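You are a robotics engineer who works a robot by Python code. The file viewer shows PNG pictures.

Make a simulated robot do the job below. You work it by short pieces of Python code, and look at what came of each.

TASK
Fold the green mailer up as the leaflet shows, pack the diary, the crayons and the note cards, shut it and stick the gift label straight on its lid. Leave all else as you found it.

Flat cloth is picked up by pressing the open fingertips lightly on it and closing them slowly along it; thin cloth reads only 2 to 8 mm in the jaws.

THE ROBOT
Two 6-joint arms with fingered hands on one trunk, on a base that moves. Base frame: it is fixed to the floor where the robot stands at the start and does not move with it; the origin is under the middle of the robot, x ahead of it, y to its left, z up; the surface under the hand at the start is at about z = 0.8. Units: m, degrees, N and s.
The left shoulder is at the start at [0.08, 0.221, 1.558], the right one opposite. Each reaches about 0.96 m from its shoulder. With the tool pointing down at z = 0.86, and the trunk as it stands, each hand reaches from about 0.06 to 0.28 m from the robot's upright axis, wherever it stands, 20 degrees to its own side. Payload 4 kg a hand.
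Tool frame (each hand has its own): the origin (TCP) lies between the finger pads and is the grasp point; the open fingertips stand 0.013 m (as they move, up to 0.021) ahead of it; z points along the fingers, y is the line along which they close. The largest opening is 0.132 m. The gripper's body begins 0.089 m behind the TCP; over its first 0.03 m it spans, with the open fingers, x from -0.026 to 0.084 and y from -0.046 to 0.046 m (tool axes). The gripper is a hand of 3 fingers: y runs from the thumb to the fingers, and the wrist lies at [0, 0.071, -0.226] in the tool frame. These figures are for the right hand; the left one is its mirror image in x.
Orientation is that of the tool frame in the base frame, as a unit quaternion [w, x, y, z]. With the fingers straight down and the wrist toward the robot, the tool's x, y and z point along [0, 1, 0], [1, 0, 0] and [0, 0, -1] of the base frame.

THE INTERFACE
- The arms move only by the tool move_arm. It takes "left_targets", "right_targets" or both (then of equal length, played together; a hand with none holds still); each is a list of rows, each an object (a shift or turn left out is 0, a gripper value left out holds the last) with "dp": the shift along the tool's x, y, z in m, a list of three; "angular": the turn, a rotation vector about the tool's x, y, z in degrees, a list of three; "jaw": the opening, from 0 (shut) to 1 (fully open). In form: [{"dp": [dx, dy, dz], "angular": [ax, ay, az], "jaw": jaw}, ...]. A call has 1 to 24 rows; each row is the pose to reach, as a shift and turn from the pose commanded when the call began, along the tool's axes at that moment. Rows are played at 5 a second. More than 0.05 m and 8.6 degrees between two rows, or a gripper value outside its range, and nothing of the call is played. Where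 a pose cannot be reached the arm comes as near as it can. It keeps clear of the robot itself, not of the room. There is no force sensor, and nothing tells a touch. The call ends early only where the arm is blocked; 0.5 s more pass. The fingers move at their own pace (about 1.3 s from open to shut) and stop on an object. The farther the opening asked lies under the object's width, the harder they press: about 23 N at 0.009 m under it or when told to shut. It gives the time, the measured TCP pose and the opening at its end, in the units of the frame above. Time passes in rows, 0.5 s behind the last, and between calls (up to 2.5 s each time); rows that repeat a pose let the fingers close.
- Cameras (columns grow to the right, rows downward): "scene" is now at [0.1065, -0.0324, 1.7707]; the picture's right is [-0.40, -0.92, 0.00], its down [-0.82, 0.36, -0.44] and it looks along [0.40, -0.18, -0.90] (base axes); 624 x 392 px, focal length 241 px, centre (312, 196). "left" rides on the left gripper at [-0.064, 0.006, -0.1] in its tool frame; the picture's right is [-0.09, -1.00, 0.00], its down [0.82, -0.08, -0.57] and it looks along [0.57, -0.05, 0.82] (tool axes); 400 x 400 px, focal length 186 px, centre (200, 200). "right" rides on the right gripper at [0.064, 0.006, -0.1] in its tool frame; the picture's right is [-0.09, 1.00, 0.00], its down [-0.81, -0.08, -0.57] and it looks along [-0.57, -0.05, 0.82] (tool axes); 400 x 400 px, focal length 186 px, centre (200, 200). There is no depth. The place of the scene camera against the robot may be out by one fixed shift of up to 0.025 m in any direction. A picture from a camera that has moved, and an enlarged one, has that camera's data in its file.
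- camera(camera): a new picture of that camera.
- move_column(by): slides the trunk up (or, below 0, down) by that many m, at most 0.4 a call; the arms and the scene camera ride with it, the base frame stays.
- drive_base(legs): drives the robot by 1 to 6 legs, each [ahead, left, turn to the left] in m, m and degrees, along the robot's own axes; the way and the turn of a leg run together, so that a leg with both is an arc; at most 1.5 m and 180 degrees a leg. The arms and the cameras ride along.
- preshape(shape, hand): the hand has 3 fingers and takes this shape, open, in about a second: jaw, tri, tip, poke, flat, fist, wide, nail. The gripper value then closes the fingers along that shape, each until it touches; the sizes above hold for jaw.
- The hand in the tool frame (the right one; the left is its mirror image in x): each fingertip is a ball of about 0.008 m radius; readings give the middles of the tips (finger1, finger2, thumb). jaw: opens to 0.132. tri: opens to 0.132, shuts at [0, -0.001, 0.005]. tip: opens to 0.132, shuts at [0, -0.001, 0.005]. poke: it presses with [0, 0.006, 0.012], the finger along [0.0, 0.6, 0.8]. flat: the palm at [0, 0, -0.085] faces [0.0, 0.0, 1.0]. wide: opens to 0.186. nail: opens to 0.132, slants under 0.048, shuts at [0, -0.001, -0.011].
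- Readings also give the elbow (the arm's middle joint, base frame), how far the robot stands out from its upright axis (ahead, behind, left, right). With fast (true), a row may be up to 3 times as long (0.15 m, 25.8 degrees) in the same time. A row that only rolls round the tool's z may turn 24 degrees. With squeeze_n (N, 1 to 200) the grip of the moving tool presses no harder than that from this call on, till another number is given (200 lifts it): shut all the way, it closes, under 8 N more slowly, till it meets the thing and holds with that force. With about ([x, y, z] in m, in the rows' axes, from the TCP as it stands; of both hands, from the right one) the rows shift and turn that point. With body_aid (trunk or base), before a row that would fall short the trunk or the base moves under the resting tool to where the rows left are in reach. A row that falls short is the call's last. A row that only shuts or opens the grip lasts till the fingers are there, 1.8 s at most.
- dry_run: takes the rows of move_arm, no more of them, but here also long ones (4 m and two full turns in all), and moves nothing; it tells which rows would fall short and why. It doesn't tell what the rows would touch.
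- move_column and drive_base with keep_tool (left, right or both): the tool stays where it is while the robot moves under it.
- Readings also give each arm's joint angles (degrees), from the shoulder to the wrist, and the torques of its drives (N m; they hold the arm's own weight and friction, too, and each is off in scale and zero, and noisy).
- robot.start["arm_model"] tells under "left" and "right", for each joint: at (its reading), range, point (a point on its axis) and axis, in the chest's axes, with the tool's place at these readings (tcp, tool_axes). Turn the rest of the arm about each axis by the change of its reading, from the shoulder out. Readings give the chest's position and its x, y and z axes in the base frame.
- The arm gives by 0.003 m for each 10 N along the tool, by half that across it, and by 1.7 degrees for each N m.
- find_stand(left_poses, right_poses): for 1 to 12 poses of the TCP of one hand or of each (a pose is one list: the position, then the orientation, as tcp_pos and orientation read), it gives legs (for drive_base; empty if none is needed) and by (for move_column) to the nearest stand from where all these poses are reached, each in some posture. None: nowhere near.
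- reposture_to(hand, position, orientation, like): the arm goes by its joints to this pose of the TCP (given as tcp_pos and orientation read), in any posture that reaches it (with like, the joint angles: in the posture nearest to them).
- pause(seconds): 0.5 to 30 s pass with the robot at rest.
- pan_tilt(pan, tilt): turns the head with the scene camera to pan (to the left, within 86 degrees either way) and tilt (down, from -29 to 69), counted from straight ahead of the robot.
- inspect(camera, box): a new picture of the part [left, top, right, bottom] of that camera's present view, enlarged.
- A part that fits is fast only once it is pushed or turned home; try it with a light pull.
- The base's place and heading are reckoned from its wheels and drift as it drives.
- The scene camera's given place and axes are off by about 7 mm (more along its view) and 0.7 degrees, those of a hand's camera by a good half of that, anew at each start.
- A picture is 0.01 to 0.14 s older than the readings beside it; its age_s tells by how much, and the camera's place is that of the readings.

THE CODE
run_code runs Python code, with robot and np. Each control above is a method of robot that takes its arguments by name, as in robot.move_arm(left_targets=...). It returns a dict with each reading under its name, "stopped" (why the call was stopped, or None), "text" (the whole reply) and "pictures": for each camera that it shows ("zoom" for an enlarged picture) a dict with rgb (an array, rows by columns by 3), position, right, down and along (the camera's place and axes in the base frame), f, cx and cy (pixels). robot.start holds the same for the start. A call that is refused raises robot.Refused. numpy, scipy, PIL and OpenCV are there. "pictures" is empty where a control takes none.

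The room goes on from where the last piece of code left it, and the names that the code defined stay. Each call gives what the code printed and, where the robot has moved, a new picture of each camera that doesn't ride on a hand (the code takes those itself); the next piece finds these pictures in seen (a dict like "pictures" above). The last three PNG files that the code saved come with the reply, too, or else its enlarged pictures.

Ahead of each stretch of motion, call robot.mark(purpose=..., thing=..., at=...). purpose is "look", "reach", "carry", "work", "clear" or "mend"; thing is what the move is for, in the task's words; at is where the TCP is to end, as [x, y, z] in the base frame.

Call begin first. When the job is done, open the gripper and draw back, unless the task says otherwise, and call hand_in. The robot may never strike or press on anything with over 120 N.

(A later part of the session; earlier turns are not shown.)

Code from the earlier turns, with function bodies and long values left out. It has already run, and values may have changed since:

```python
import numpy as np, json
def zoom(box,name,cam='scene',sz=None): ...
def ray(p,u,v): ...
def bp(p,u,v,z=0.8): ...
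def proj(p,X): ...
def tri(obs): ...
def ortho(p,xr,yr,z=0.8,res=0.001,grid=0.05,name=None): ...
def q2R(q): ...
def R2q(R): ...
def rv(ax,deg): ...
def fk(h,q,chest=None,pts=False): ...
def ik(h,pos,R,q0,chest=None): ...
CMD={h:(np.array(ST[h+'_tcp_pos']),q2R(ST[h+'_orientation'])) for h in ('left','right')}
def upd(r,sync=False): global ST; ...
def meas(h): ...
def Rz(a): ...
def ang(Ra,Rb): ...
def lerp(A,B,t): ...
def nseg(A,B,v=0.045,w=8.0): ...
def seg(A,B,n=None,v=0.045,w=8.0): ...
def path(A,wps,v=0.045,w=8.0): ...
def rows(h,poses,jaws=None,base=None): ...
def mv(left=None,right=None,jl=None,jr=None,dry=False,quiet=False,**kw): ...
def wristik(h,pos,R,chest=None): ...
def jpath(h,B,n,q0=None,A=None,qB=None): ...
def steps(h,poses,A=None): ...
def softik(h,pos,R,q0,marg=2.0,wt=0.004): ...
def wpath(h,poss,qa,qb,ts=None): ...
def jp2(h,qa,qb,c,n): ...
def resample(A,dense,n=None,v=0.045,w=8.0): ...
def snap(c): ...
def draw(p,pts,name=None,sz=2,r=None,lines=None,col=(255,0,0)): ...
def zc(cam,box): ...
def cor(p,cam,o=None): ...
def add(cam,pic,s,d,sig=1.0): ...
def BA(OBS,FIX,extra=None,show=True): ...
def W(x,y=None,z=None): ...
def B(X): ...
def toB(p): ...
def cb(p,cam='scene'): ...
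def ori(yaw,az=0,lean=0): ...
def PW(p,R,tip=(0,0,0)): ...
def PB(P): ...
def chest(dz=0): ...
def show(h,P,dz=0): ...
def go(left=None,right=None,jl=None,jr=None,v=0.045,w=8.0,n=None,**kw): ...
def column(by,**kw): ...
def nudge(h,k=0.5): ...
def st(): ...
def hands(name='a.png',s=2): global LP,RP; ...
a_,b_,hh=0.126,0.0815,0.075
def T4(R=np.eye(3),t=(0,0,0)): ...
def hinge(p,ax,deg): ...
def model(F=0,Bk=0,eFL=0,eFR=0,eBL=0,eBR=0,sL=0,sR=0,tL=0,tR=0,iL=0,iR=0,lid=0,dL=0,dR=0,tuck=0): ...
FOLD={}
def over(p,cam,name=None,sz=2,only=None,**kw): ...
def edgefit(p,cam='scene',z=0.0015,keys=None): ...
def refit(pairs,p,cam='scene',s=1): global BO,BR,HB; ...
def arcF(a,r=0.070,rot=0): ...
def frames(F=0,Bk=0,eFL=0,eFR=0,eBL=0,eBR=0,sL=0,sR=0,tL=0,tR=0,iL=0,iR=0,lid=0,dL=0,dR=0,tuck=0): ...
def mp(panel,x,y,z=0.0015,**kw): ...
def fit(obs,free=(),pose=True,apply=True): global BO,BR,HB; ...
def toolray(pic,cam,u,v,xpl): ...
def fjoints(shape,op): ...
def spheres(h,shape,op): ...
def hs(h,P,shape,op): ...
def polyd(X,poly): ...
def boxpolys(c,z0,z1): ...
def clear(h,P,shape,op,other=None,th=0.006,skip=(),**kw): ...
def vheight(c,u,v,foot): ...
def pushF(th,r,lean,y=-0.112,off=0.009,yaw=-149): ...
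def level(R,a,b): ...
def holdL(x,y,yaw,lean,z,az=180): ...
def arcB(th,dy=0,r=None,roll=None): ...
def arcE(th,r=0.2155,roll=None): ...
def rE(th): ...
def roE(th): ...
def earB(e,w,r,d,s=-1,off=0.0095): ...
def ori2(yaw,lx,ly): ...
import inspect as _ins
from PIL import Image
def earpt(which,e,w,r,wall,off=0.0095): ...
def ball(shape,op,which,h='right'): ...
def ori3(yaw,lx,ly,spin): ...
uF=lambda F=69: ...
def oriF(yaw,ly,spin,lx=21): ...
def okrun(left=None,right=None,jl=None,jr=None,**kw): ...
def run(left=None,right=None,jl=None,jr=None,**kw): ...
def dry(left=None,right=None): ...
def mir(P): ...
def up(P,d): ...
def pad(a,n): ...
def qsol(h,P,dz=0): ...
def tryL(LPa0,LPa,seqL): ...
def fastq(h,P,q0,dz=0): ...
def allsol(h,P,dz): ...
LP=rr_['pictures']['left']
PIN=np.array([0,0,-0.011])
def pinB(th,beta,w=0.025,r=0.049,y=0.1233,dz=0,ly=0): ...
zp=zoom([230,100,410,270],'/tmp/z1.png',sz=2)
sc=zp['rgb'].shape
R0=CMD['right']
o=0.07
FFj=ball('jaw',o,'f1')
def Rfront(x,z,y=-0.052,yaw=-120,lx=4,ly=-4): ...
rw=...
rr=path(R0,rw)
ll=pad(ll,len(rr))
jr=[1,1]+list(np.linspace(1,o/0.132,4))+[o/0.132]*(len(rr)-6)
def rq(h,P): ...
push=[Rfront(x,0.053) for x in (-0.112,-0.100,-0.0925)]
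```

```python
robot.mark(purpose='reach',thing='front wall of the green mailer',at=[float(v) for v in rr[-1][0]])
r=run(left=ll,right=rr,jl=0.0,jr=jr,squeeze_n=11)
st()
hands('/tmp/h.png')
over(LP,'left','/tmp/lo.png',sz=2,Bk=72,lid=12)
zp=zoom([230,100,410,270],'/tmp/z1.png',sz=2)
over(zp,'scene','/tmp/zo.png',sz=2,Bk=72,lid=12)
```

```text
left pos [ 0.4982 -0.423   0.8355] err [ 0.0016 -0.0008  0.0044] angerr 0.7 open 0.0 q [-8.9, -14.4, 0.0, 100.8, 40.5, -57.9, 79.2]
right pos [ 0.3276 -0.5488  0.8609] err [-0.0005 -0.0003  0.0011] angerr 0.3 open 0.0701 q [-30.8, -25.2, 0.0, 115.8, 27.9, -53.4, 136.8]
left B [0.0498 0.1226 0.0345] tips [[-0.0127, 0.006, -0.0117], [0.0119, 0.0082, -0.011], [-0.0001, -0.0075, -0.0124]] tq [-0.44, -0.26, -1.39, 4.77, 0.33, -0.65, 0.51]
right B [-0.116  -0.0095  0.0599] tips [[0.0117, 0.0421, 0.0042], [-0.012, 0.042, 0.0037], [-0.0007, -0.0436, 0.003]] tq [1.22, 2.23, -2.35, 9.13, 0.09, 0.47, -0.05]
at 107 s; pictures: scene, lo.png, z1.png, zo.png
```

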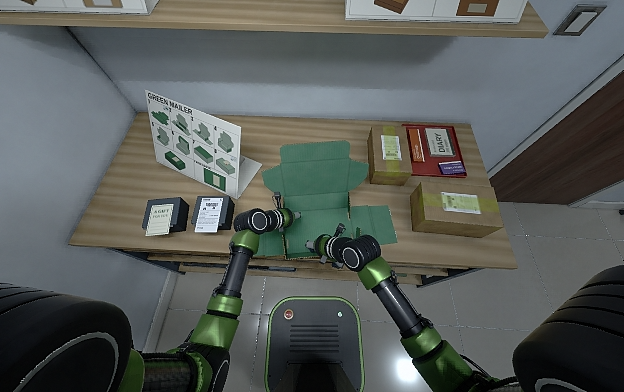

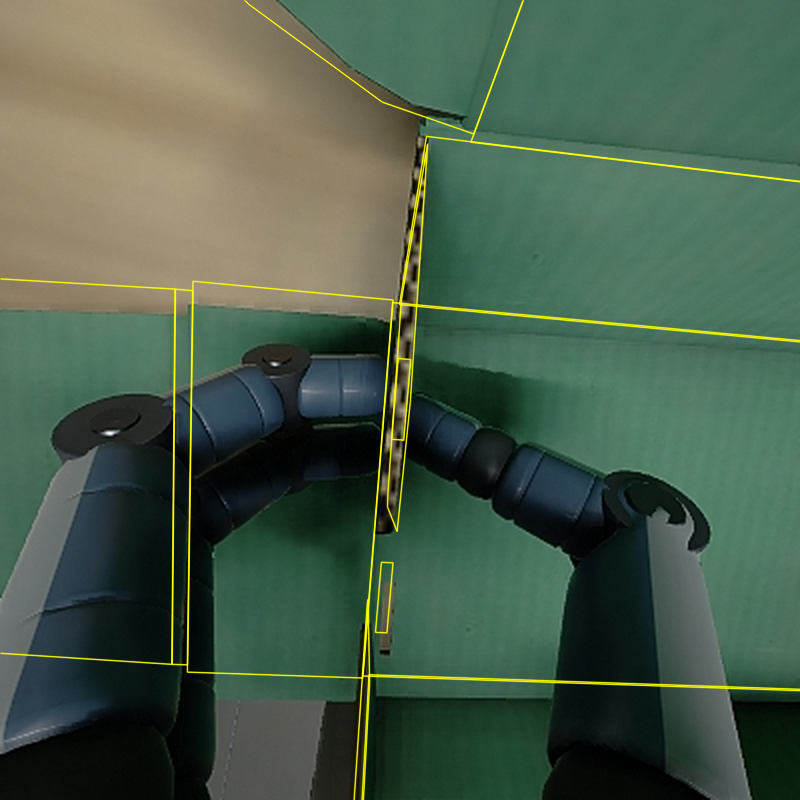

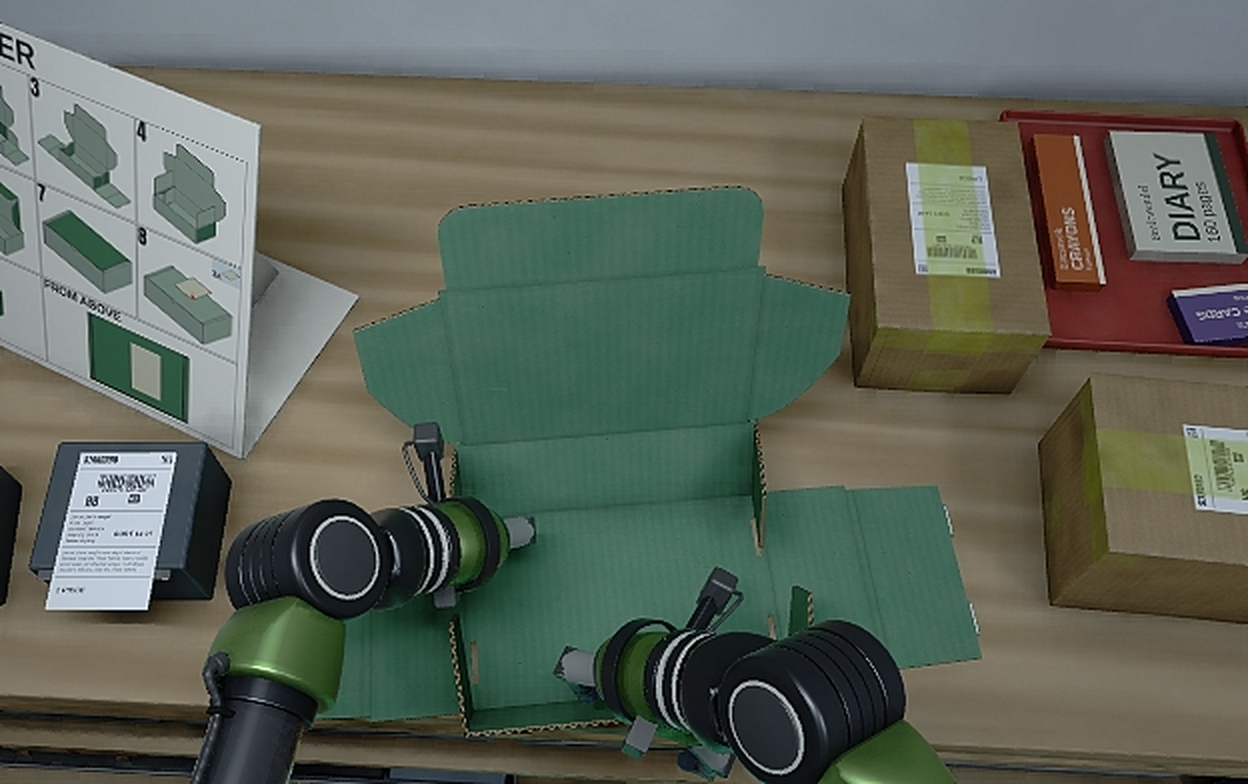

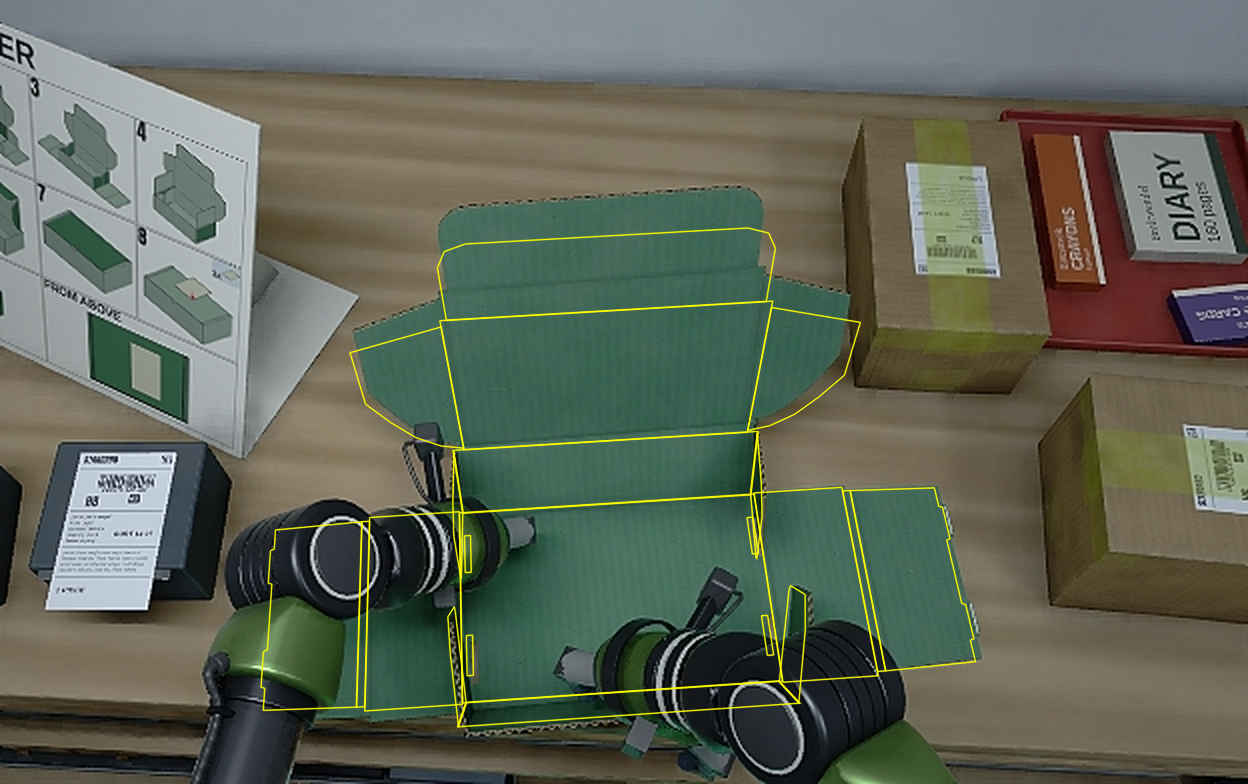

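```python
FOLD.update(Bk=62,lid=12)
fit([(LP,'left',2,[('back',0.1567,0.1233,422,122),('lid',0.1567,0.1145,465,126),('sL',0.0825,0.202,189,305),('base',-0.06,0.1195,385,655),('eBL',0.139,0.2,385,532),('base',-0.0815,0.1233,368,698)]),
     (zp,'scene',2,[('lid',0.3167,0.1145,439,291),('lid',0.3167,-0.1145,766,267),('dL',0.288,0.181,354,330),('dR',0.288,-0.181,850,293),('back',0.1567,-0.1233,758,421),('iR',0.0765,-0.281,939,486),('iR',-0.0765,-0.281,982,658),('front',-0.1567,0.1233,468,735),('sR',0.0825,-0.202,845,486)])],free=('Bk','lid','F'))
over(zp,'scene','/tmp/zo.png',sz=2)
over(RP,'right','/tmp/ro.png',sz=2)
pm=PB(meas('left')); pp_=pm[0]+pm[1]@PIN; a=np.radians(FOLD['Bk']); d=pp_-np.array([b_,0,0.001])
print(pp_,'w',d[0]*np.cos(a)+d[2]*np.sin(a),'r',-d[0]*np.sin(a)+d[2]*np.cos(a)); print(pm[1].round(3))
print(PB(meas('right'))[0]+PB(meas('right'))[1]@FFj)
```

```text
shift [-0.0055 -0.003   1.2779] {'Bk': np.float64(61.9), 'lid': np.float64(12.6), 'F': np.float64(63.8)} res mm [ 1.   1.3  0.8  1.3  2.7  1.2  1.8 -2.9  4.5 -2.1  4.4 -3.   0.8  0.9 -2.8  0.5 -1.   0.4 -1.1 -0.6 -1.9  1.9 -3.5  0.7 -1.3  1.5 -2.2  0.2 -1.9
  1.8]
BO [ 0.4382 -0.5464  0.801 ] -0.8729537322414667
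[0.053  0.1245 0.0442] w 0.024697153407951852 r 0.04553958909242706
[[-0.885  0.025  0.464]
 [ 0.02   1.    -0.016]
 [-0.464 -0.005 -0.886]]
[-0.1221 -0.0467  0.0513]
at 107 s; pictures: zo.png, ro.png
```

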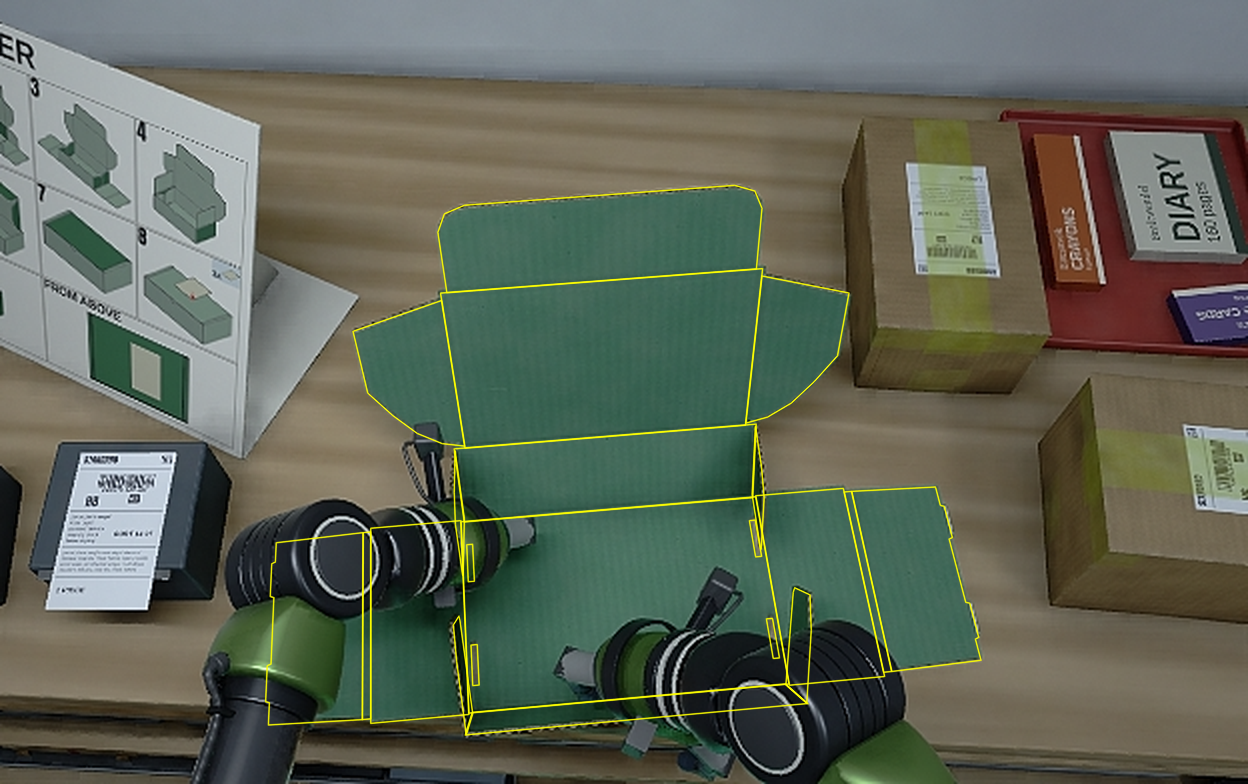

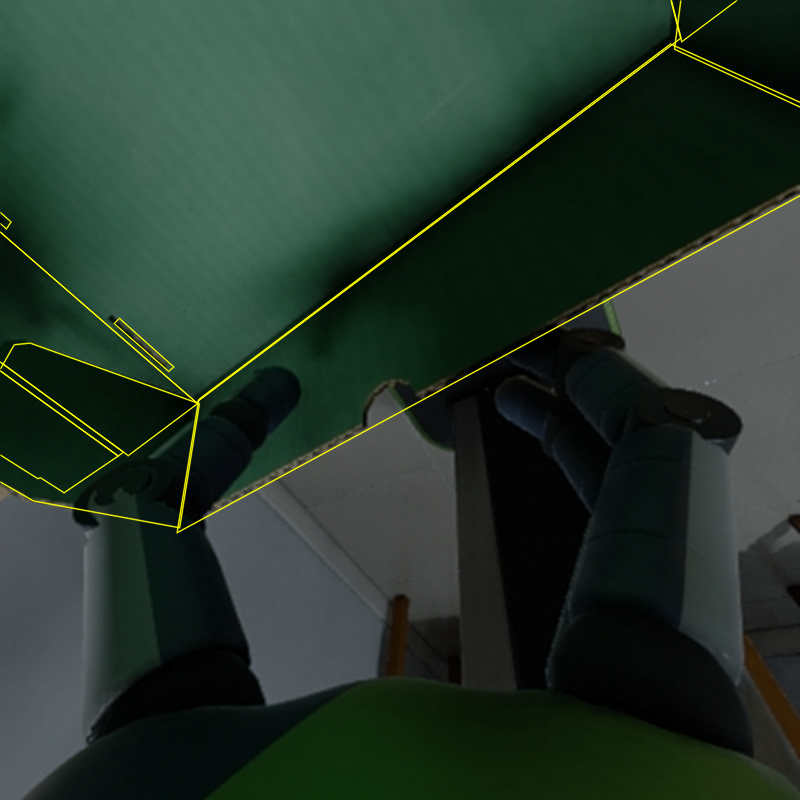

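```python
push=[Rfront(x,z,y=-0.047) for x,z in ((-0.112,0.052),(-0.101,0.053),(-0.0945,0.053))]
def pin2(th,be,dz=-0.0042,dx=0.0): 
    P=pinB(th,be,w=0.0247,r=0.0455,y=0.1243,dz=dz); return up(P,(dx,0,0))
print(PB(CMD['left'])[0],PB(pin2(62,27))[0])
lh=[CMD['left']]*2+[pin2(66,29,dx=-0.0005),pin2(71,31.5),pin2(76,34),pin2(80,36)]
for P,th in zip(lh[2:],(66,71,76,80)): print([c for c in clear('left',P,'nail',0.002,other=('right',push[-1],'jaw',o),th=0.012,Bk=th,F=88) if not c.startswith('eBL')])
robot.mark(purpose='work',thing='stand the front and back walls upright',at=[float(v) for v in push[-1][0]])
r=run(left=lh,right=pad(push,len(lh)),squeeze_n=9)
st()
hands('/tmp/h.png')
zp=zoom([230,100,410,270],'/tmp/z1.png',sz=2)
over(zp,'scene','/tmp/zo.png',sz=2,Bk=80,F=88)
```

```text
[0.0565 0.125  0.0301] [0.0579 0.1243 0.0302]
[]
[]
['eFL-block 12', 'HAND palm-thprox 36']
['eFL-block 8', 'eFL-palm 10', 'sL-f2tip 12', 'HAND palm-thprox 33']
left pos [ 0.4892 -0.4244  0.8243] err [ 0.0016 -0.0015  0.0032] angerr 0.5 open 0.0 q [-11.5, -18.9, 0.0, 99.2, 44.4, -44.5, 70.4]
right pos [ 0.3532 -0.5496  0.8637] err [-0.001  -0.0003  0.0009] angerr 0.3 open 0.07 q [-27.9, -21.2, 0.0, 113.7, 29.7, -56.9, 133.7]
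left B [0.0491 0.1228 0.0233] tips [[-0.0127, 0.006, -0.0117], [0.0121, 0.0076, -0.0122], [-0.0004, -0.0077, -0.0124]] tq [-1.12, -1.58, -1.52, 4.61, 0.24, -0.3, 0.46]
right B [-0.085  -0.0045  0.0627] tips [[0.0114, 0.0434, 0.0043], [-0.0118, 0.0432, 0.0041], [0.0, -0.0437, 0.0023]] tq [1.52, 3.7, -2.42, 9.25, 0.01, 0.61, -0.1]
at 109 s; pictures: scene, h.png, z1.png, zo.png
```

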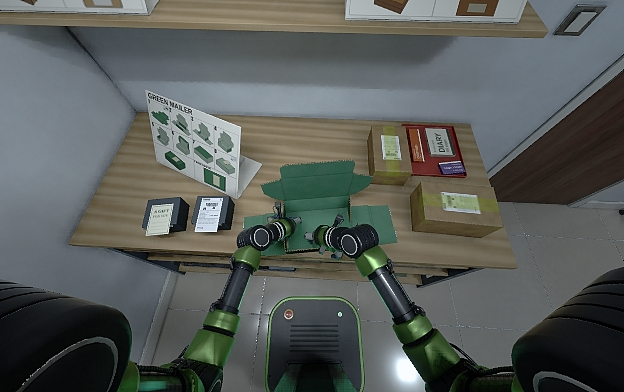

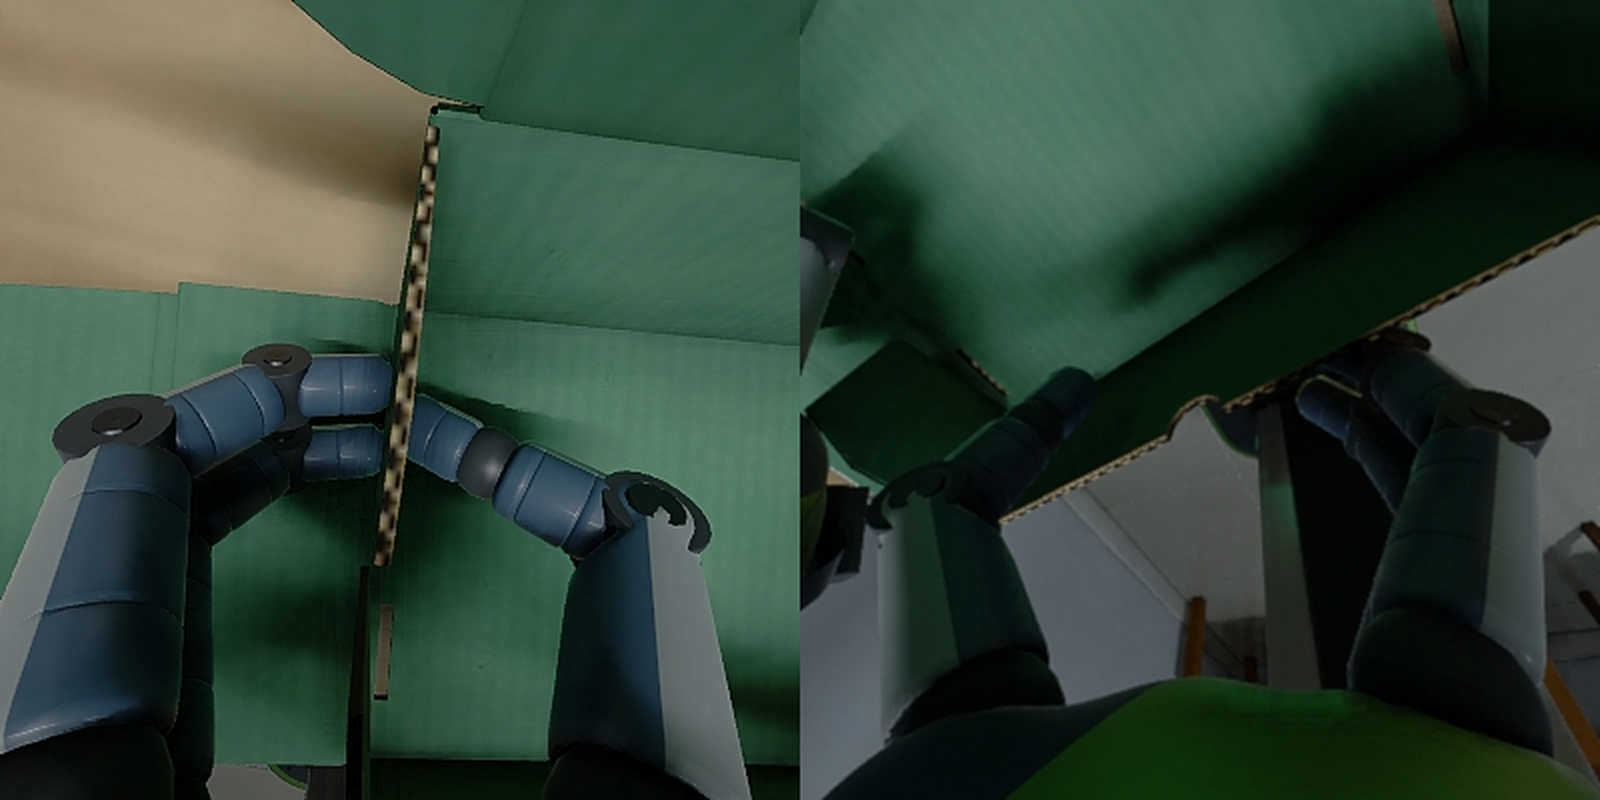

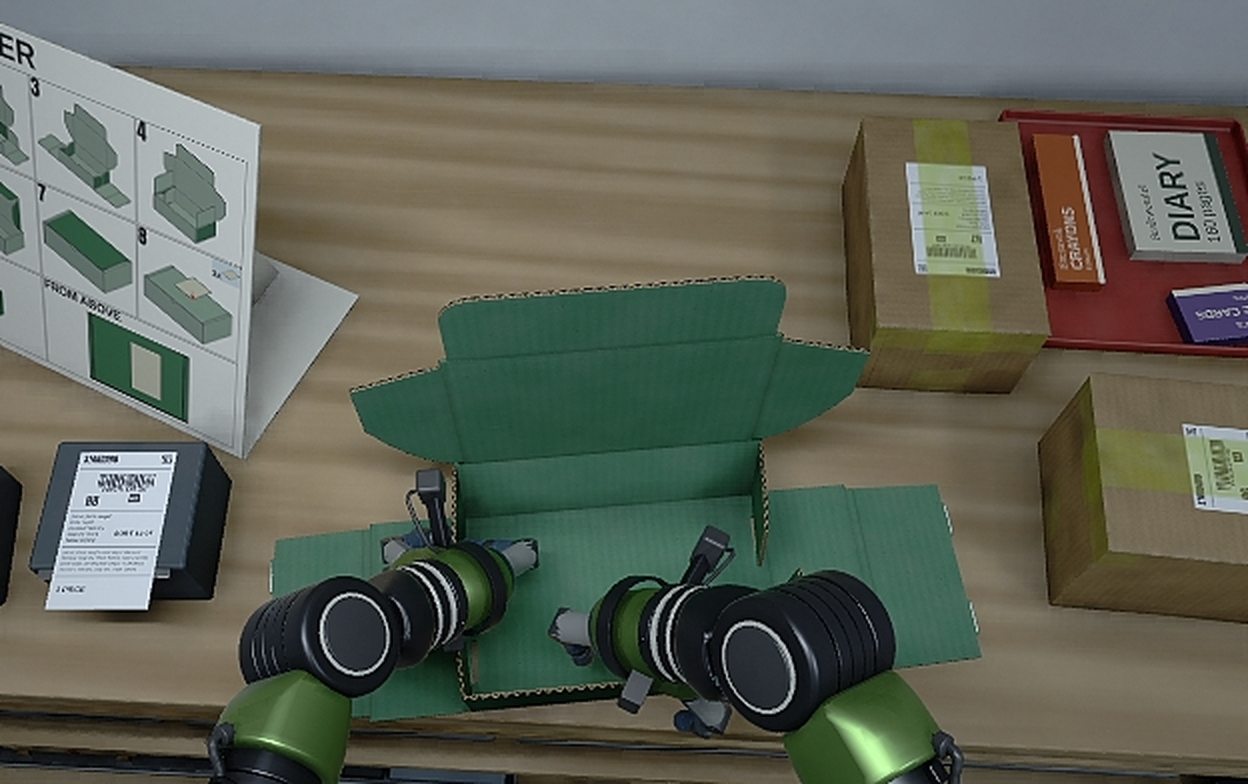

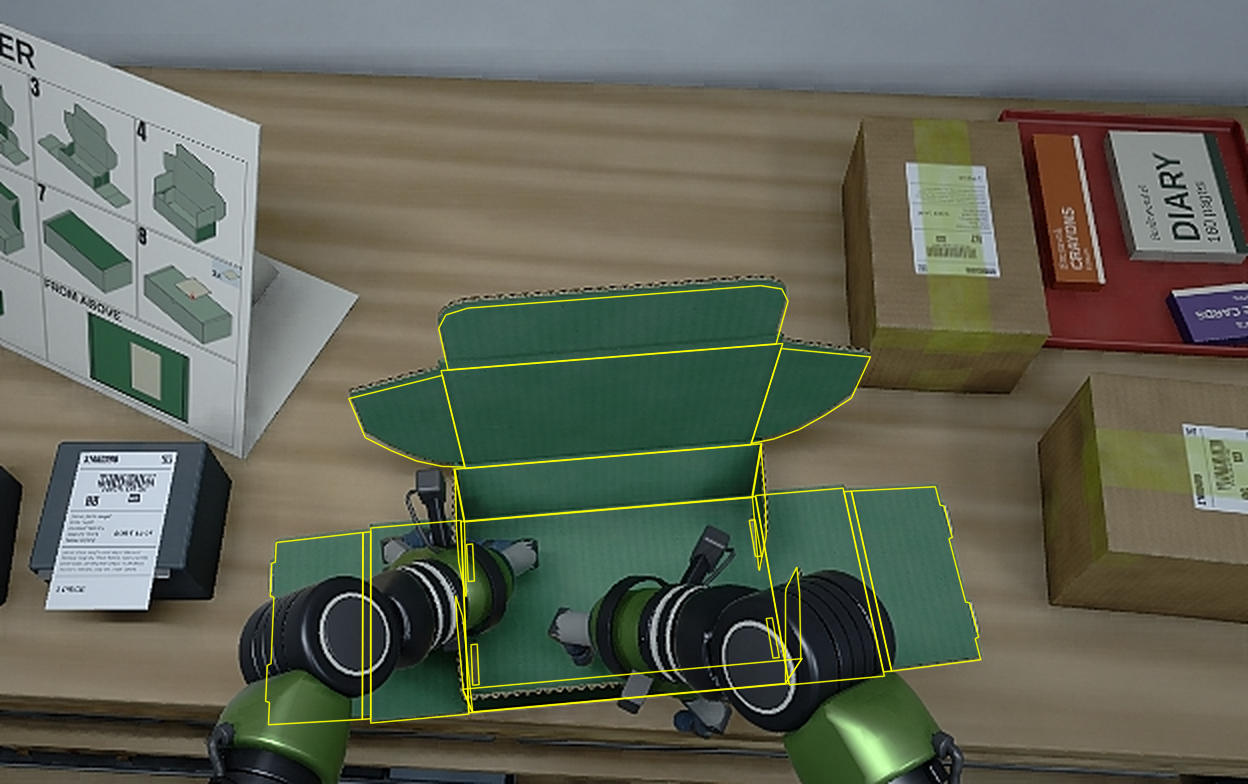

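```python
def br(a,g=0.6): return (255*(a/255.)**g).astype('uint8')
zz=zc('right',[0,130,170,300]); Image.fromarray(br(zz['rgb'])).resize((900,900),Image.LANCZOS).save('/tmp/zz.png')
FOLD.update(Bk=78,F=84)
fit([(LP,'left',2,[('back',0.1567,0.1233,434,111),('lid',0.1567,0.1145,481,117),('sL',0.0825,0.202,179,283),('base',-0.06,0.1195,381,699),('base',-0.027,0.1195,387,606),('eBL',0.139,0.2,385,565),('base',-0.0815,0.1233,366,760)]),
     (RP,'right',2,[('base',-0.06,-0.1195,662,73),('base',-0.06,0.1195,205,393),('eFL',-0.088,0.2,98,338)]),
     (zp,'scene',2,[('lid',0.3167,0.1145,439,362),('lid',0.3167,-0.1145,780,335),('dL',0.288,0.181,350,391),('dR',0.288,-0.181,869,350),('back',0.1567,-0.1233,763,440),('iR',0.0765,-0.281,938,485),('iR',-0.0765,-0.281,981,657),('front',-0.1567,0.1233,466,700),('sR',0.0825,-0.202,845,486),('iL',0.0765,0.281,275,540)])],free=('Bk','lid','F','eFL'))
over(RP,'right','/tmp/ro.png',sz=2)
def drawhand(pic,cam,h,P,shape,op,name,sz=2,g=0.6,sel=None):
    S,N=hs(h,P,shape,op)[:2] if isinstance(hs(h,P,shape,op),tuple) else (None,None)
    return S,N
print(type(hs('left',meas('left'),'nail',0.002)),[np.shape(x) for x in hs('left',meas('left'),'nail',0.002)])
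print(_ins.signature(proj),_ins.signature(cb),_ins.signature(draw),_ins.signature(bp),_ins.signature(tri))
```

```text
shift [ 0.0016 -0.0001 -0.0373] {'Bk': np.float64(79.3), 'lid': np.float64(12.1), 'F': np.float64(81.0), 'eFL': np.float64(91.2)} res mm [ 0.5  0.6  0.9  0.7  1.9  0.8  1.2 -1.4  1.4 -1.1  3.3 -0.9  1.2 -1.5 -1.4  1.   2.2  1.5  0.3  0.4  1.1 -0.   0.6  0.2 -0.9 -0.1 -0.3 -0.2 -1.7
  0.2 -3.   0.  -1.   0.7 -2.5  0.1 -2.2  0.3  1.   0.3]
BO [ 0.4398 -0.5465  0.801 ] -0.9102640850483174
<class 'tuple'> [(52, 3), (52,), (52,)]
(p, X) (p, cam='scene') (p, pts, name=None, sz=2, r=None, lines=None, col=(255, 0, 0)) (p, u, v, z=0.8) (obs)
at 109 s; pictures: zz.png, ro.png
```

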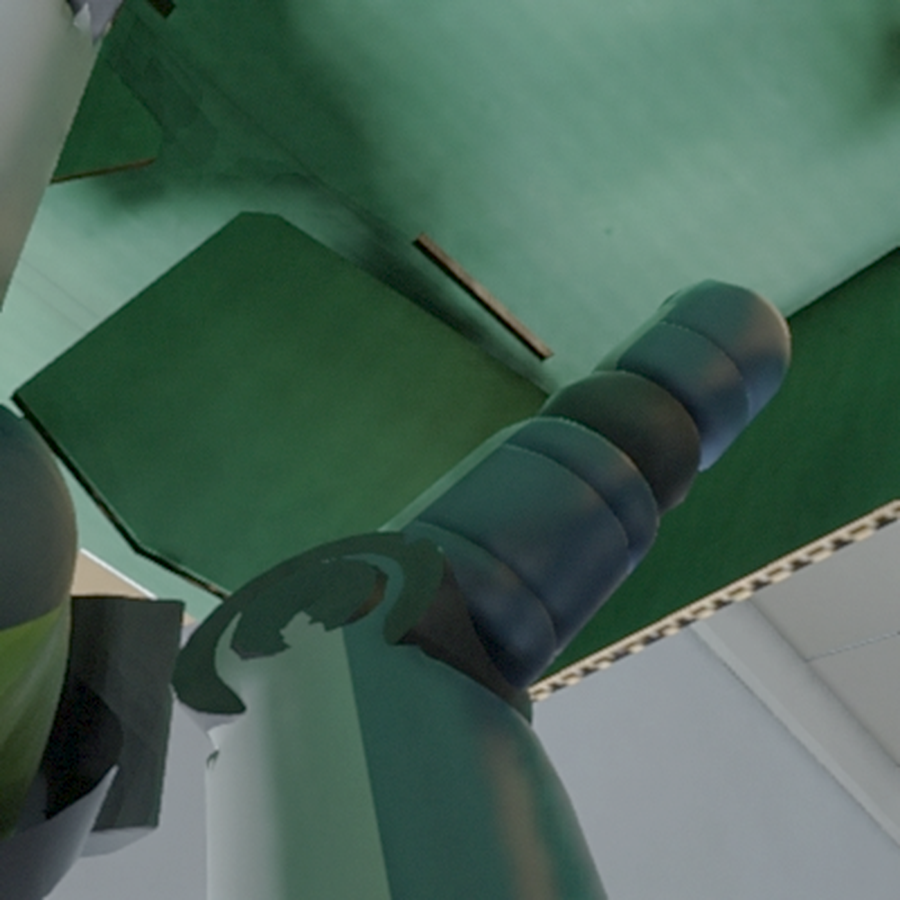

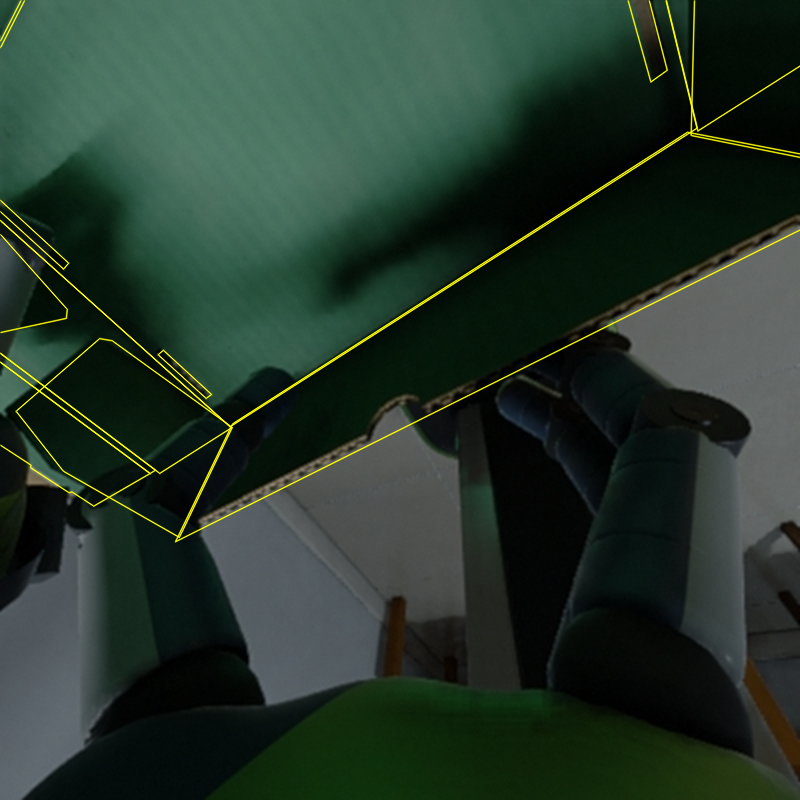

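```python
FOLD.update(F=85.5,eFL=88)
print(PB(CMD['left'])[0],PB(pin2(80,36))[0], PB(CMD['right'])[0]+PB(CMD['right'])[1]@FFj)
rp=up(CMD['right'],(0.004,0,0))
lh=[pin2(82,38.5,dx=-0.001),pin2(84,41,dx=-0.001),pin2(86,43,dx=-0.001)]
for P,th in zip(lh,(82,84,86)): print([c for c in clear('left',P,'nail',0.002,other=('right',rp,'jaw',o),th=0.012,Bk=th,F=89) if not c.startswith('eBL')],rq('left',P))
r=run(left=lh,right=[rp]*3)
st()
hands('/tmp/h.png')
zz=zc('right',[0,130,170,300]); Image.fromarray(br(zz['rgb'])).resize((900,900),Image.LANCZOS).save('/tmp/zz.png')
zp=zoom([230,100,410,270],'/tmp/z1.png',sz=2)
```

```text
[0.0458 0.1244 0.0201] [0.0474 0.1243 0.0201] [-0.0961 -0.047   0.053 ]
['base-f2tip 12', 'eFL-block 5', 'eFL-palm 6', 'sL-f2tip 10', 'table-f2tip 12', 'HAND palm-thprox 30'] [-12, -19, 0, 98, 45, -41, 68]
['base-f2tip 10', 'front-block 9', 'eFL-palm 1', 'eFL-block 4', 'eFL-neck 10', 'sL-f2tip 8', 'sL-f2dist 11', 'table-f2tip 10', 'HAND palm-thprox 29'] [-13, -20, 0, 97, 48, -38, 64]
['base-f2tip 8', 'front-block 5', 'eFL-palm -3', 'eFL-block 4', 'eFL-neck 5', 'sL-f2tip 6', 'sL-f2dist 9', 'sL-f2mid 11', 'table-f2tip 8', 'HAND palm-thprox 28'] [-14, -20, 0, 96, 50, -35, 61]
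left pos [ 0.4872 -0.4231  0.8219] err [ 0.0011 -0.0002  0.0043] angerr 0.3 open 0.0 q [-13.2, -21.0, 0.0, 97.1, 50.3, -35.8, 60.5]
right pos [ 0.3579 -0.5488  0.8634] err [-0.0003  0.0006  0.0006] angerr 0.3 open 0.07 q [-27.6, -20.6, 0.0, 113.3, 29.8, -57.2, 133.6]
left B [0.0454 0.1241 0.0209] tips [[-0.0127, 0.006, -0.0117], [0.0121, 0.0076, -0.0122], [-0.0004, -0.0077, -0.0124]] tq [-0.97, -1.5, -1.35, 5.66, 0.34, -0.16, 0.45]
right B [-0.0819 -0.0036  0.0624] tips [[0.0121, 0.0456, 0.0034], [-0.0118, 0.0432, 0.0041], [0.0, -0.0437, 0.0023]] tq [1.25, 4.22, -2.57, 9.31, 0.1, 0.64, -0.15]
at 110 s; pictures: scene, h.png, zz.png, z1.png
```

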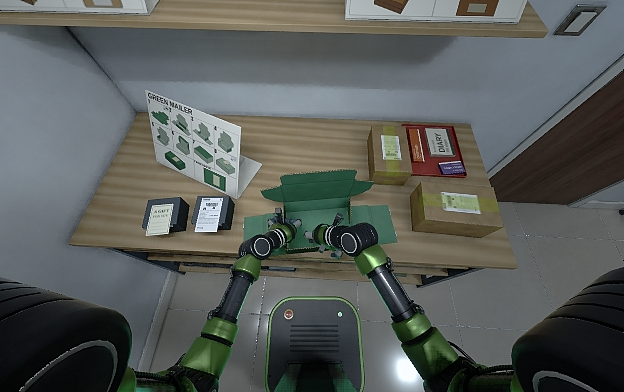

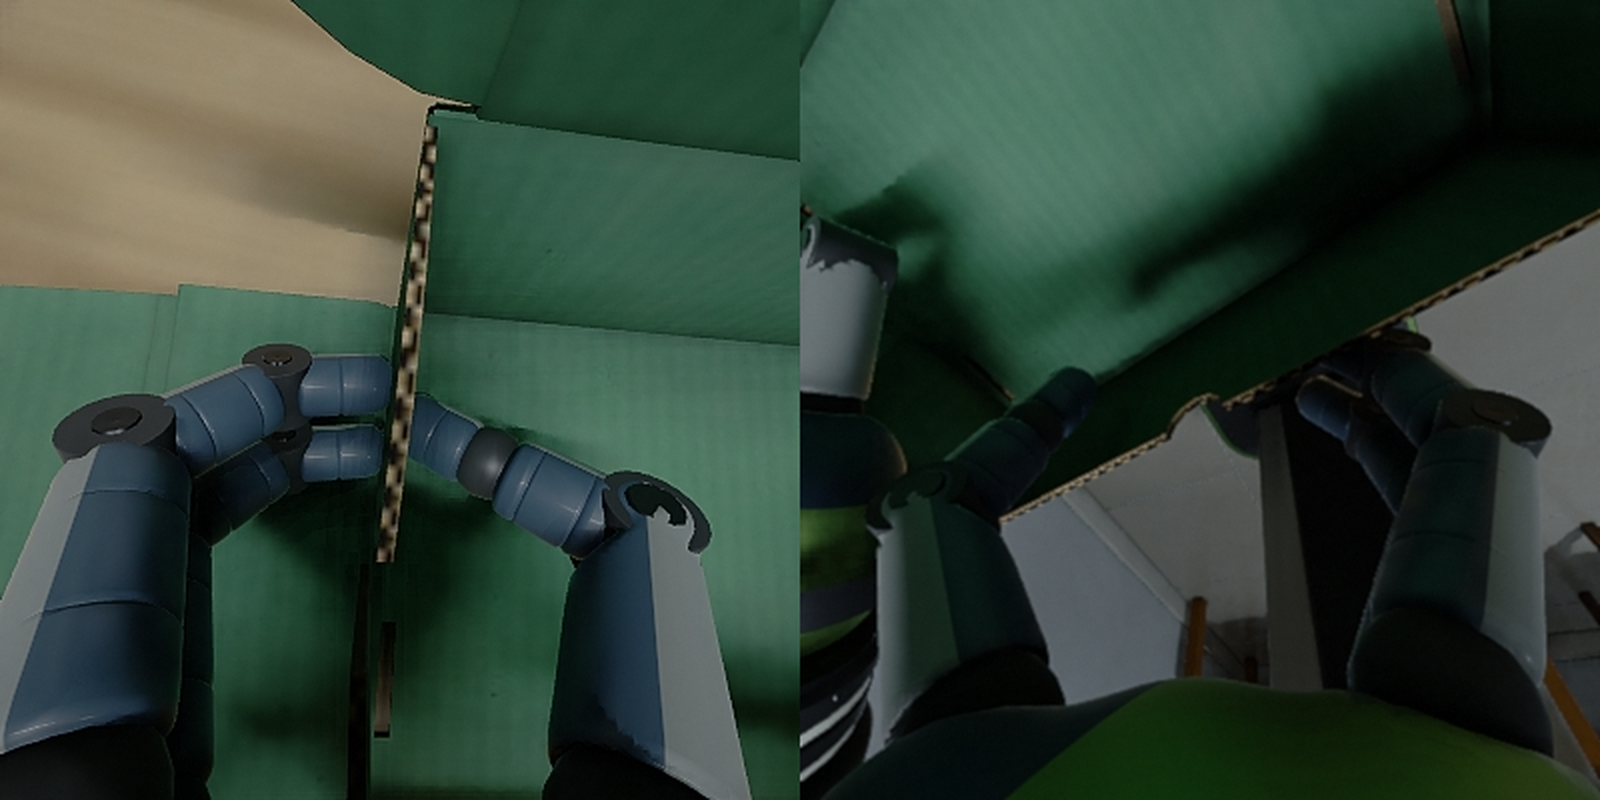

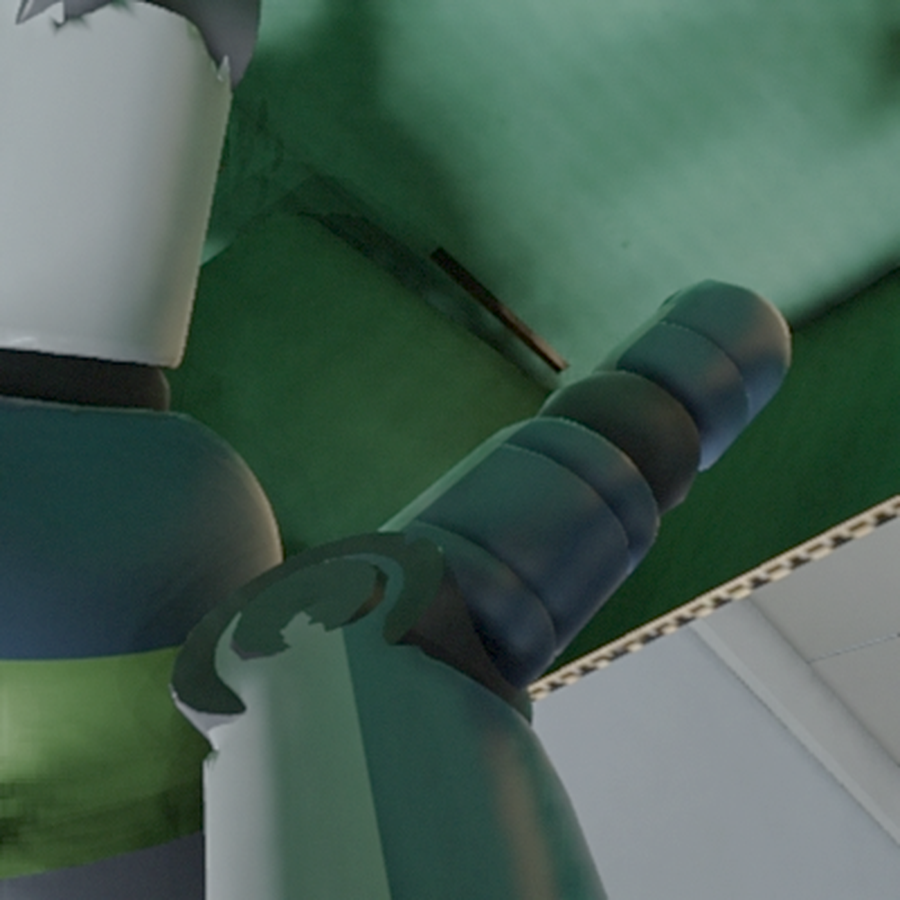

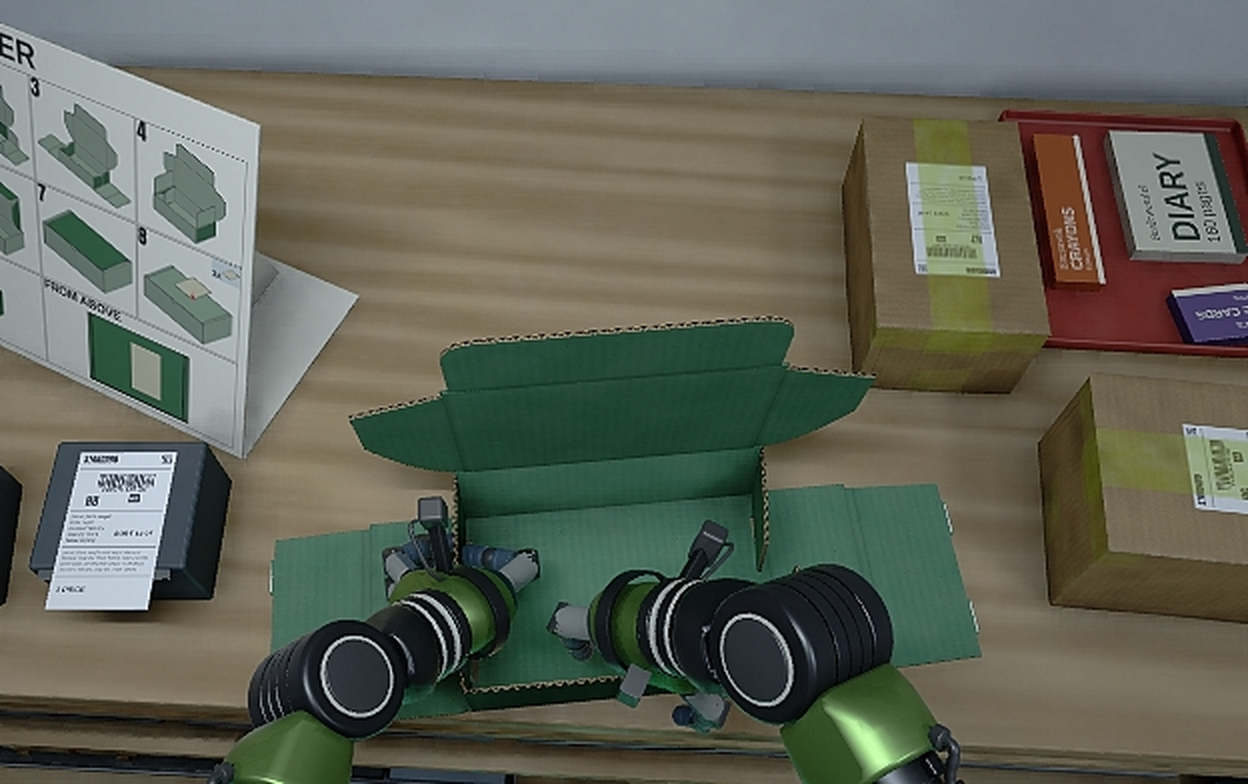

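```python
LPa_=LP; zp0=zoom([270,190,370,270],'/tmp/z0.png',sz=2)
robot.mark(purpose='clear',thing='front wall of the green mailer',at=[float(v) for v in up(rp,(-0.012,0,0.002))[0]])
r=run(right=[up(rp,(-0.012,0,0.002))])
st()
hands('/tmp/h.png')
zp1=zoom([270,190,370,270],'/tmp/z1.png',sz=2)
```

```text
right pos [ 0.3466 -0.5494  0.8662] err [ 0.0004 -0.0002  0.0014] angerr 0.2 open 0.0701 q [-28.2, -22.3, 0.0, 114.8, 29.5, -56.7, 134.1]
left B [0.0452 0.1241 0.0207] tips [[-0.0127, 0.006, -0.0117], [0.0121, 0.0076, -0.0122], [-0.0004, -0.0077, -0.0124]] tq [-0.68, -1.19, -1.27, 5.93, 0.29, -0.41, 0.39]
right B [-0.0932 -0.0044  0.0652] tips [[0.0123, 0.042, 0.0045], [-0.0118, 0.0432, 0.0041], [0.0, -0.0437, 0.0023]] tq [0.95, 2.56, -2.63, 9.6, 0.16, 0.42, 0.01]
at 111 s; pictures: scene, z0.png, h.png, z1.png
```

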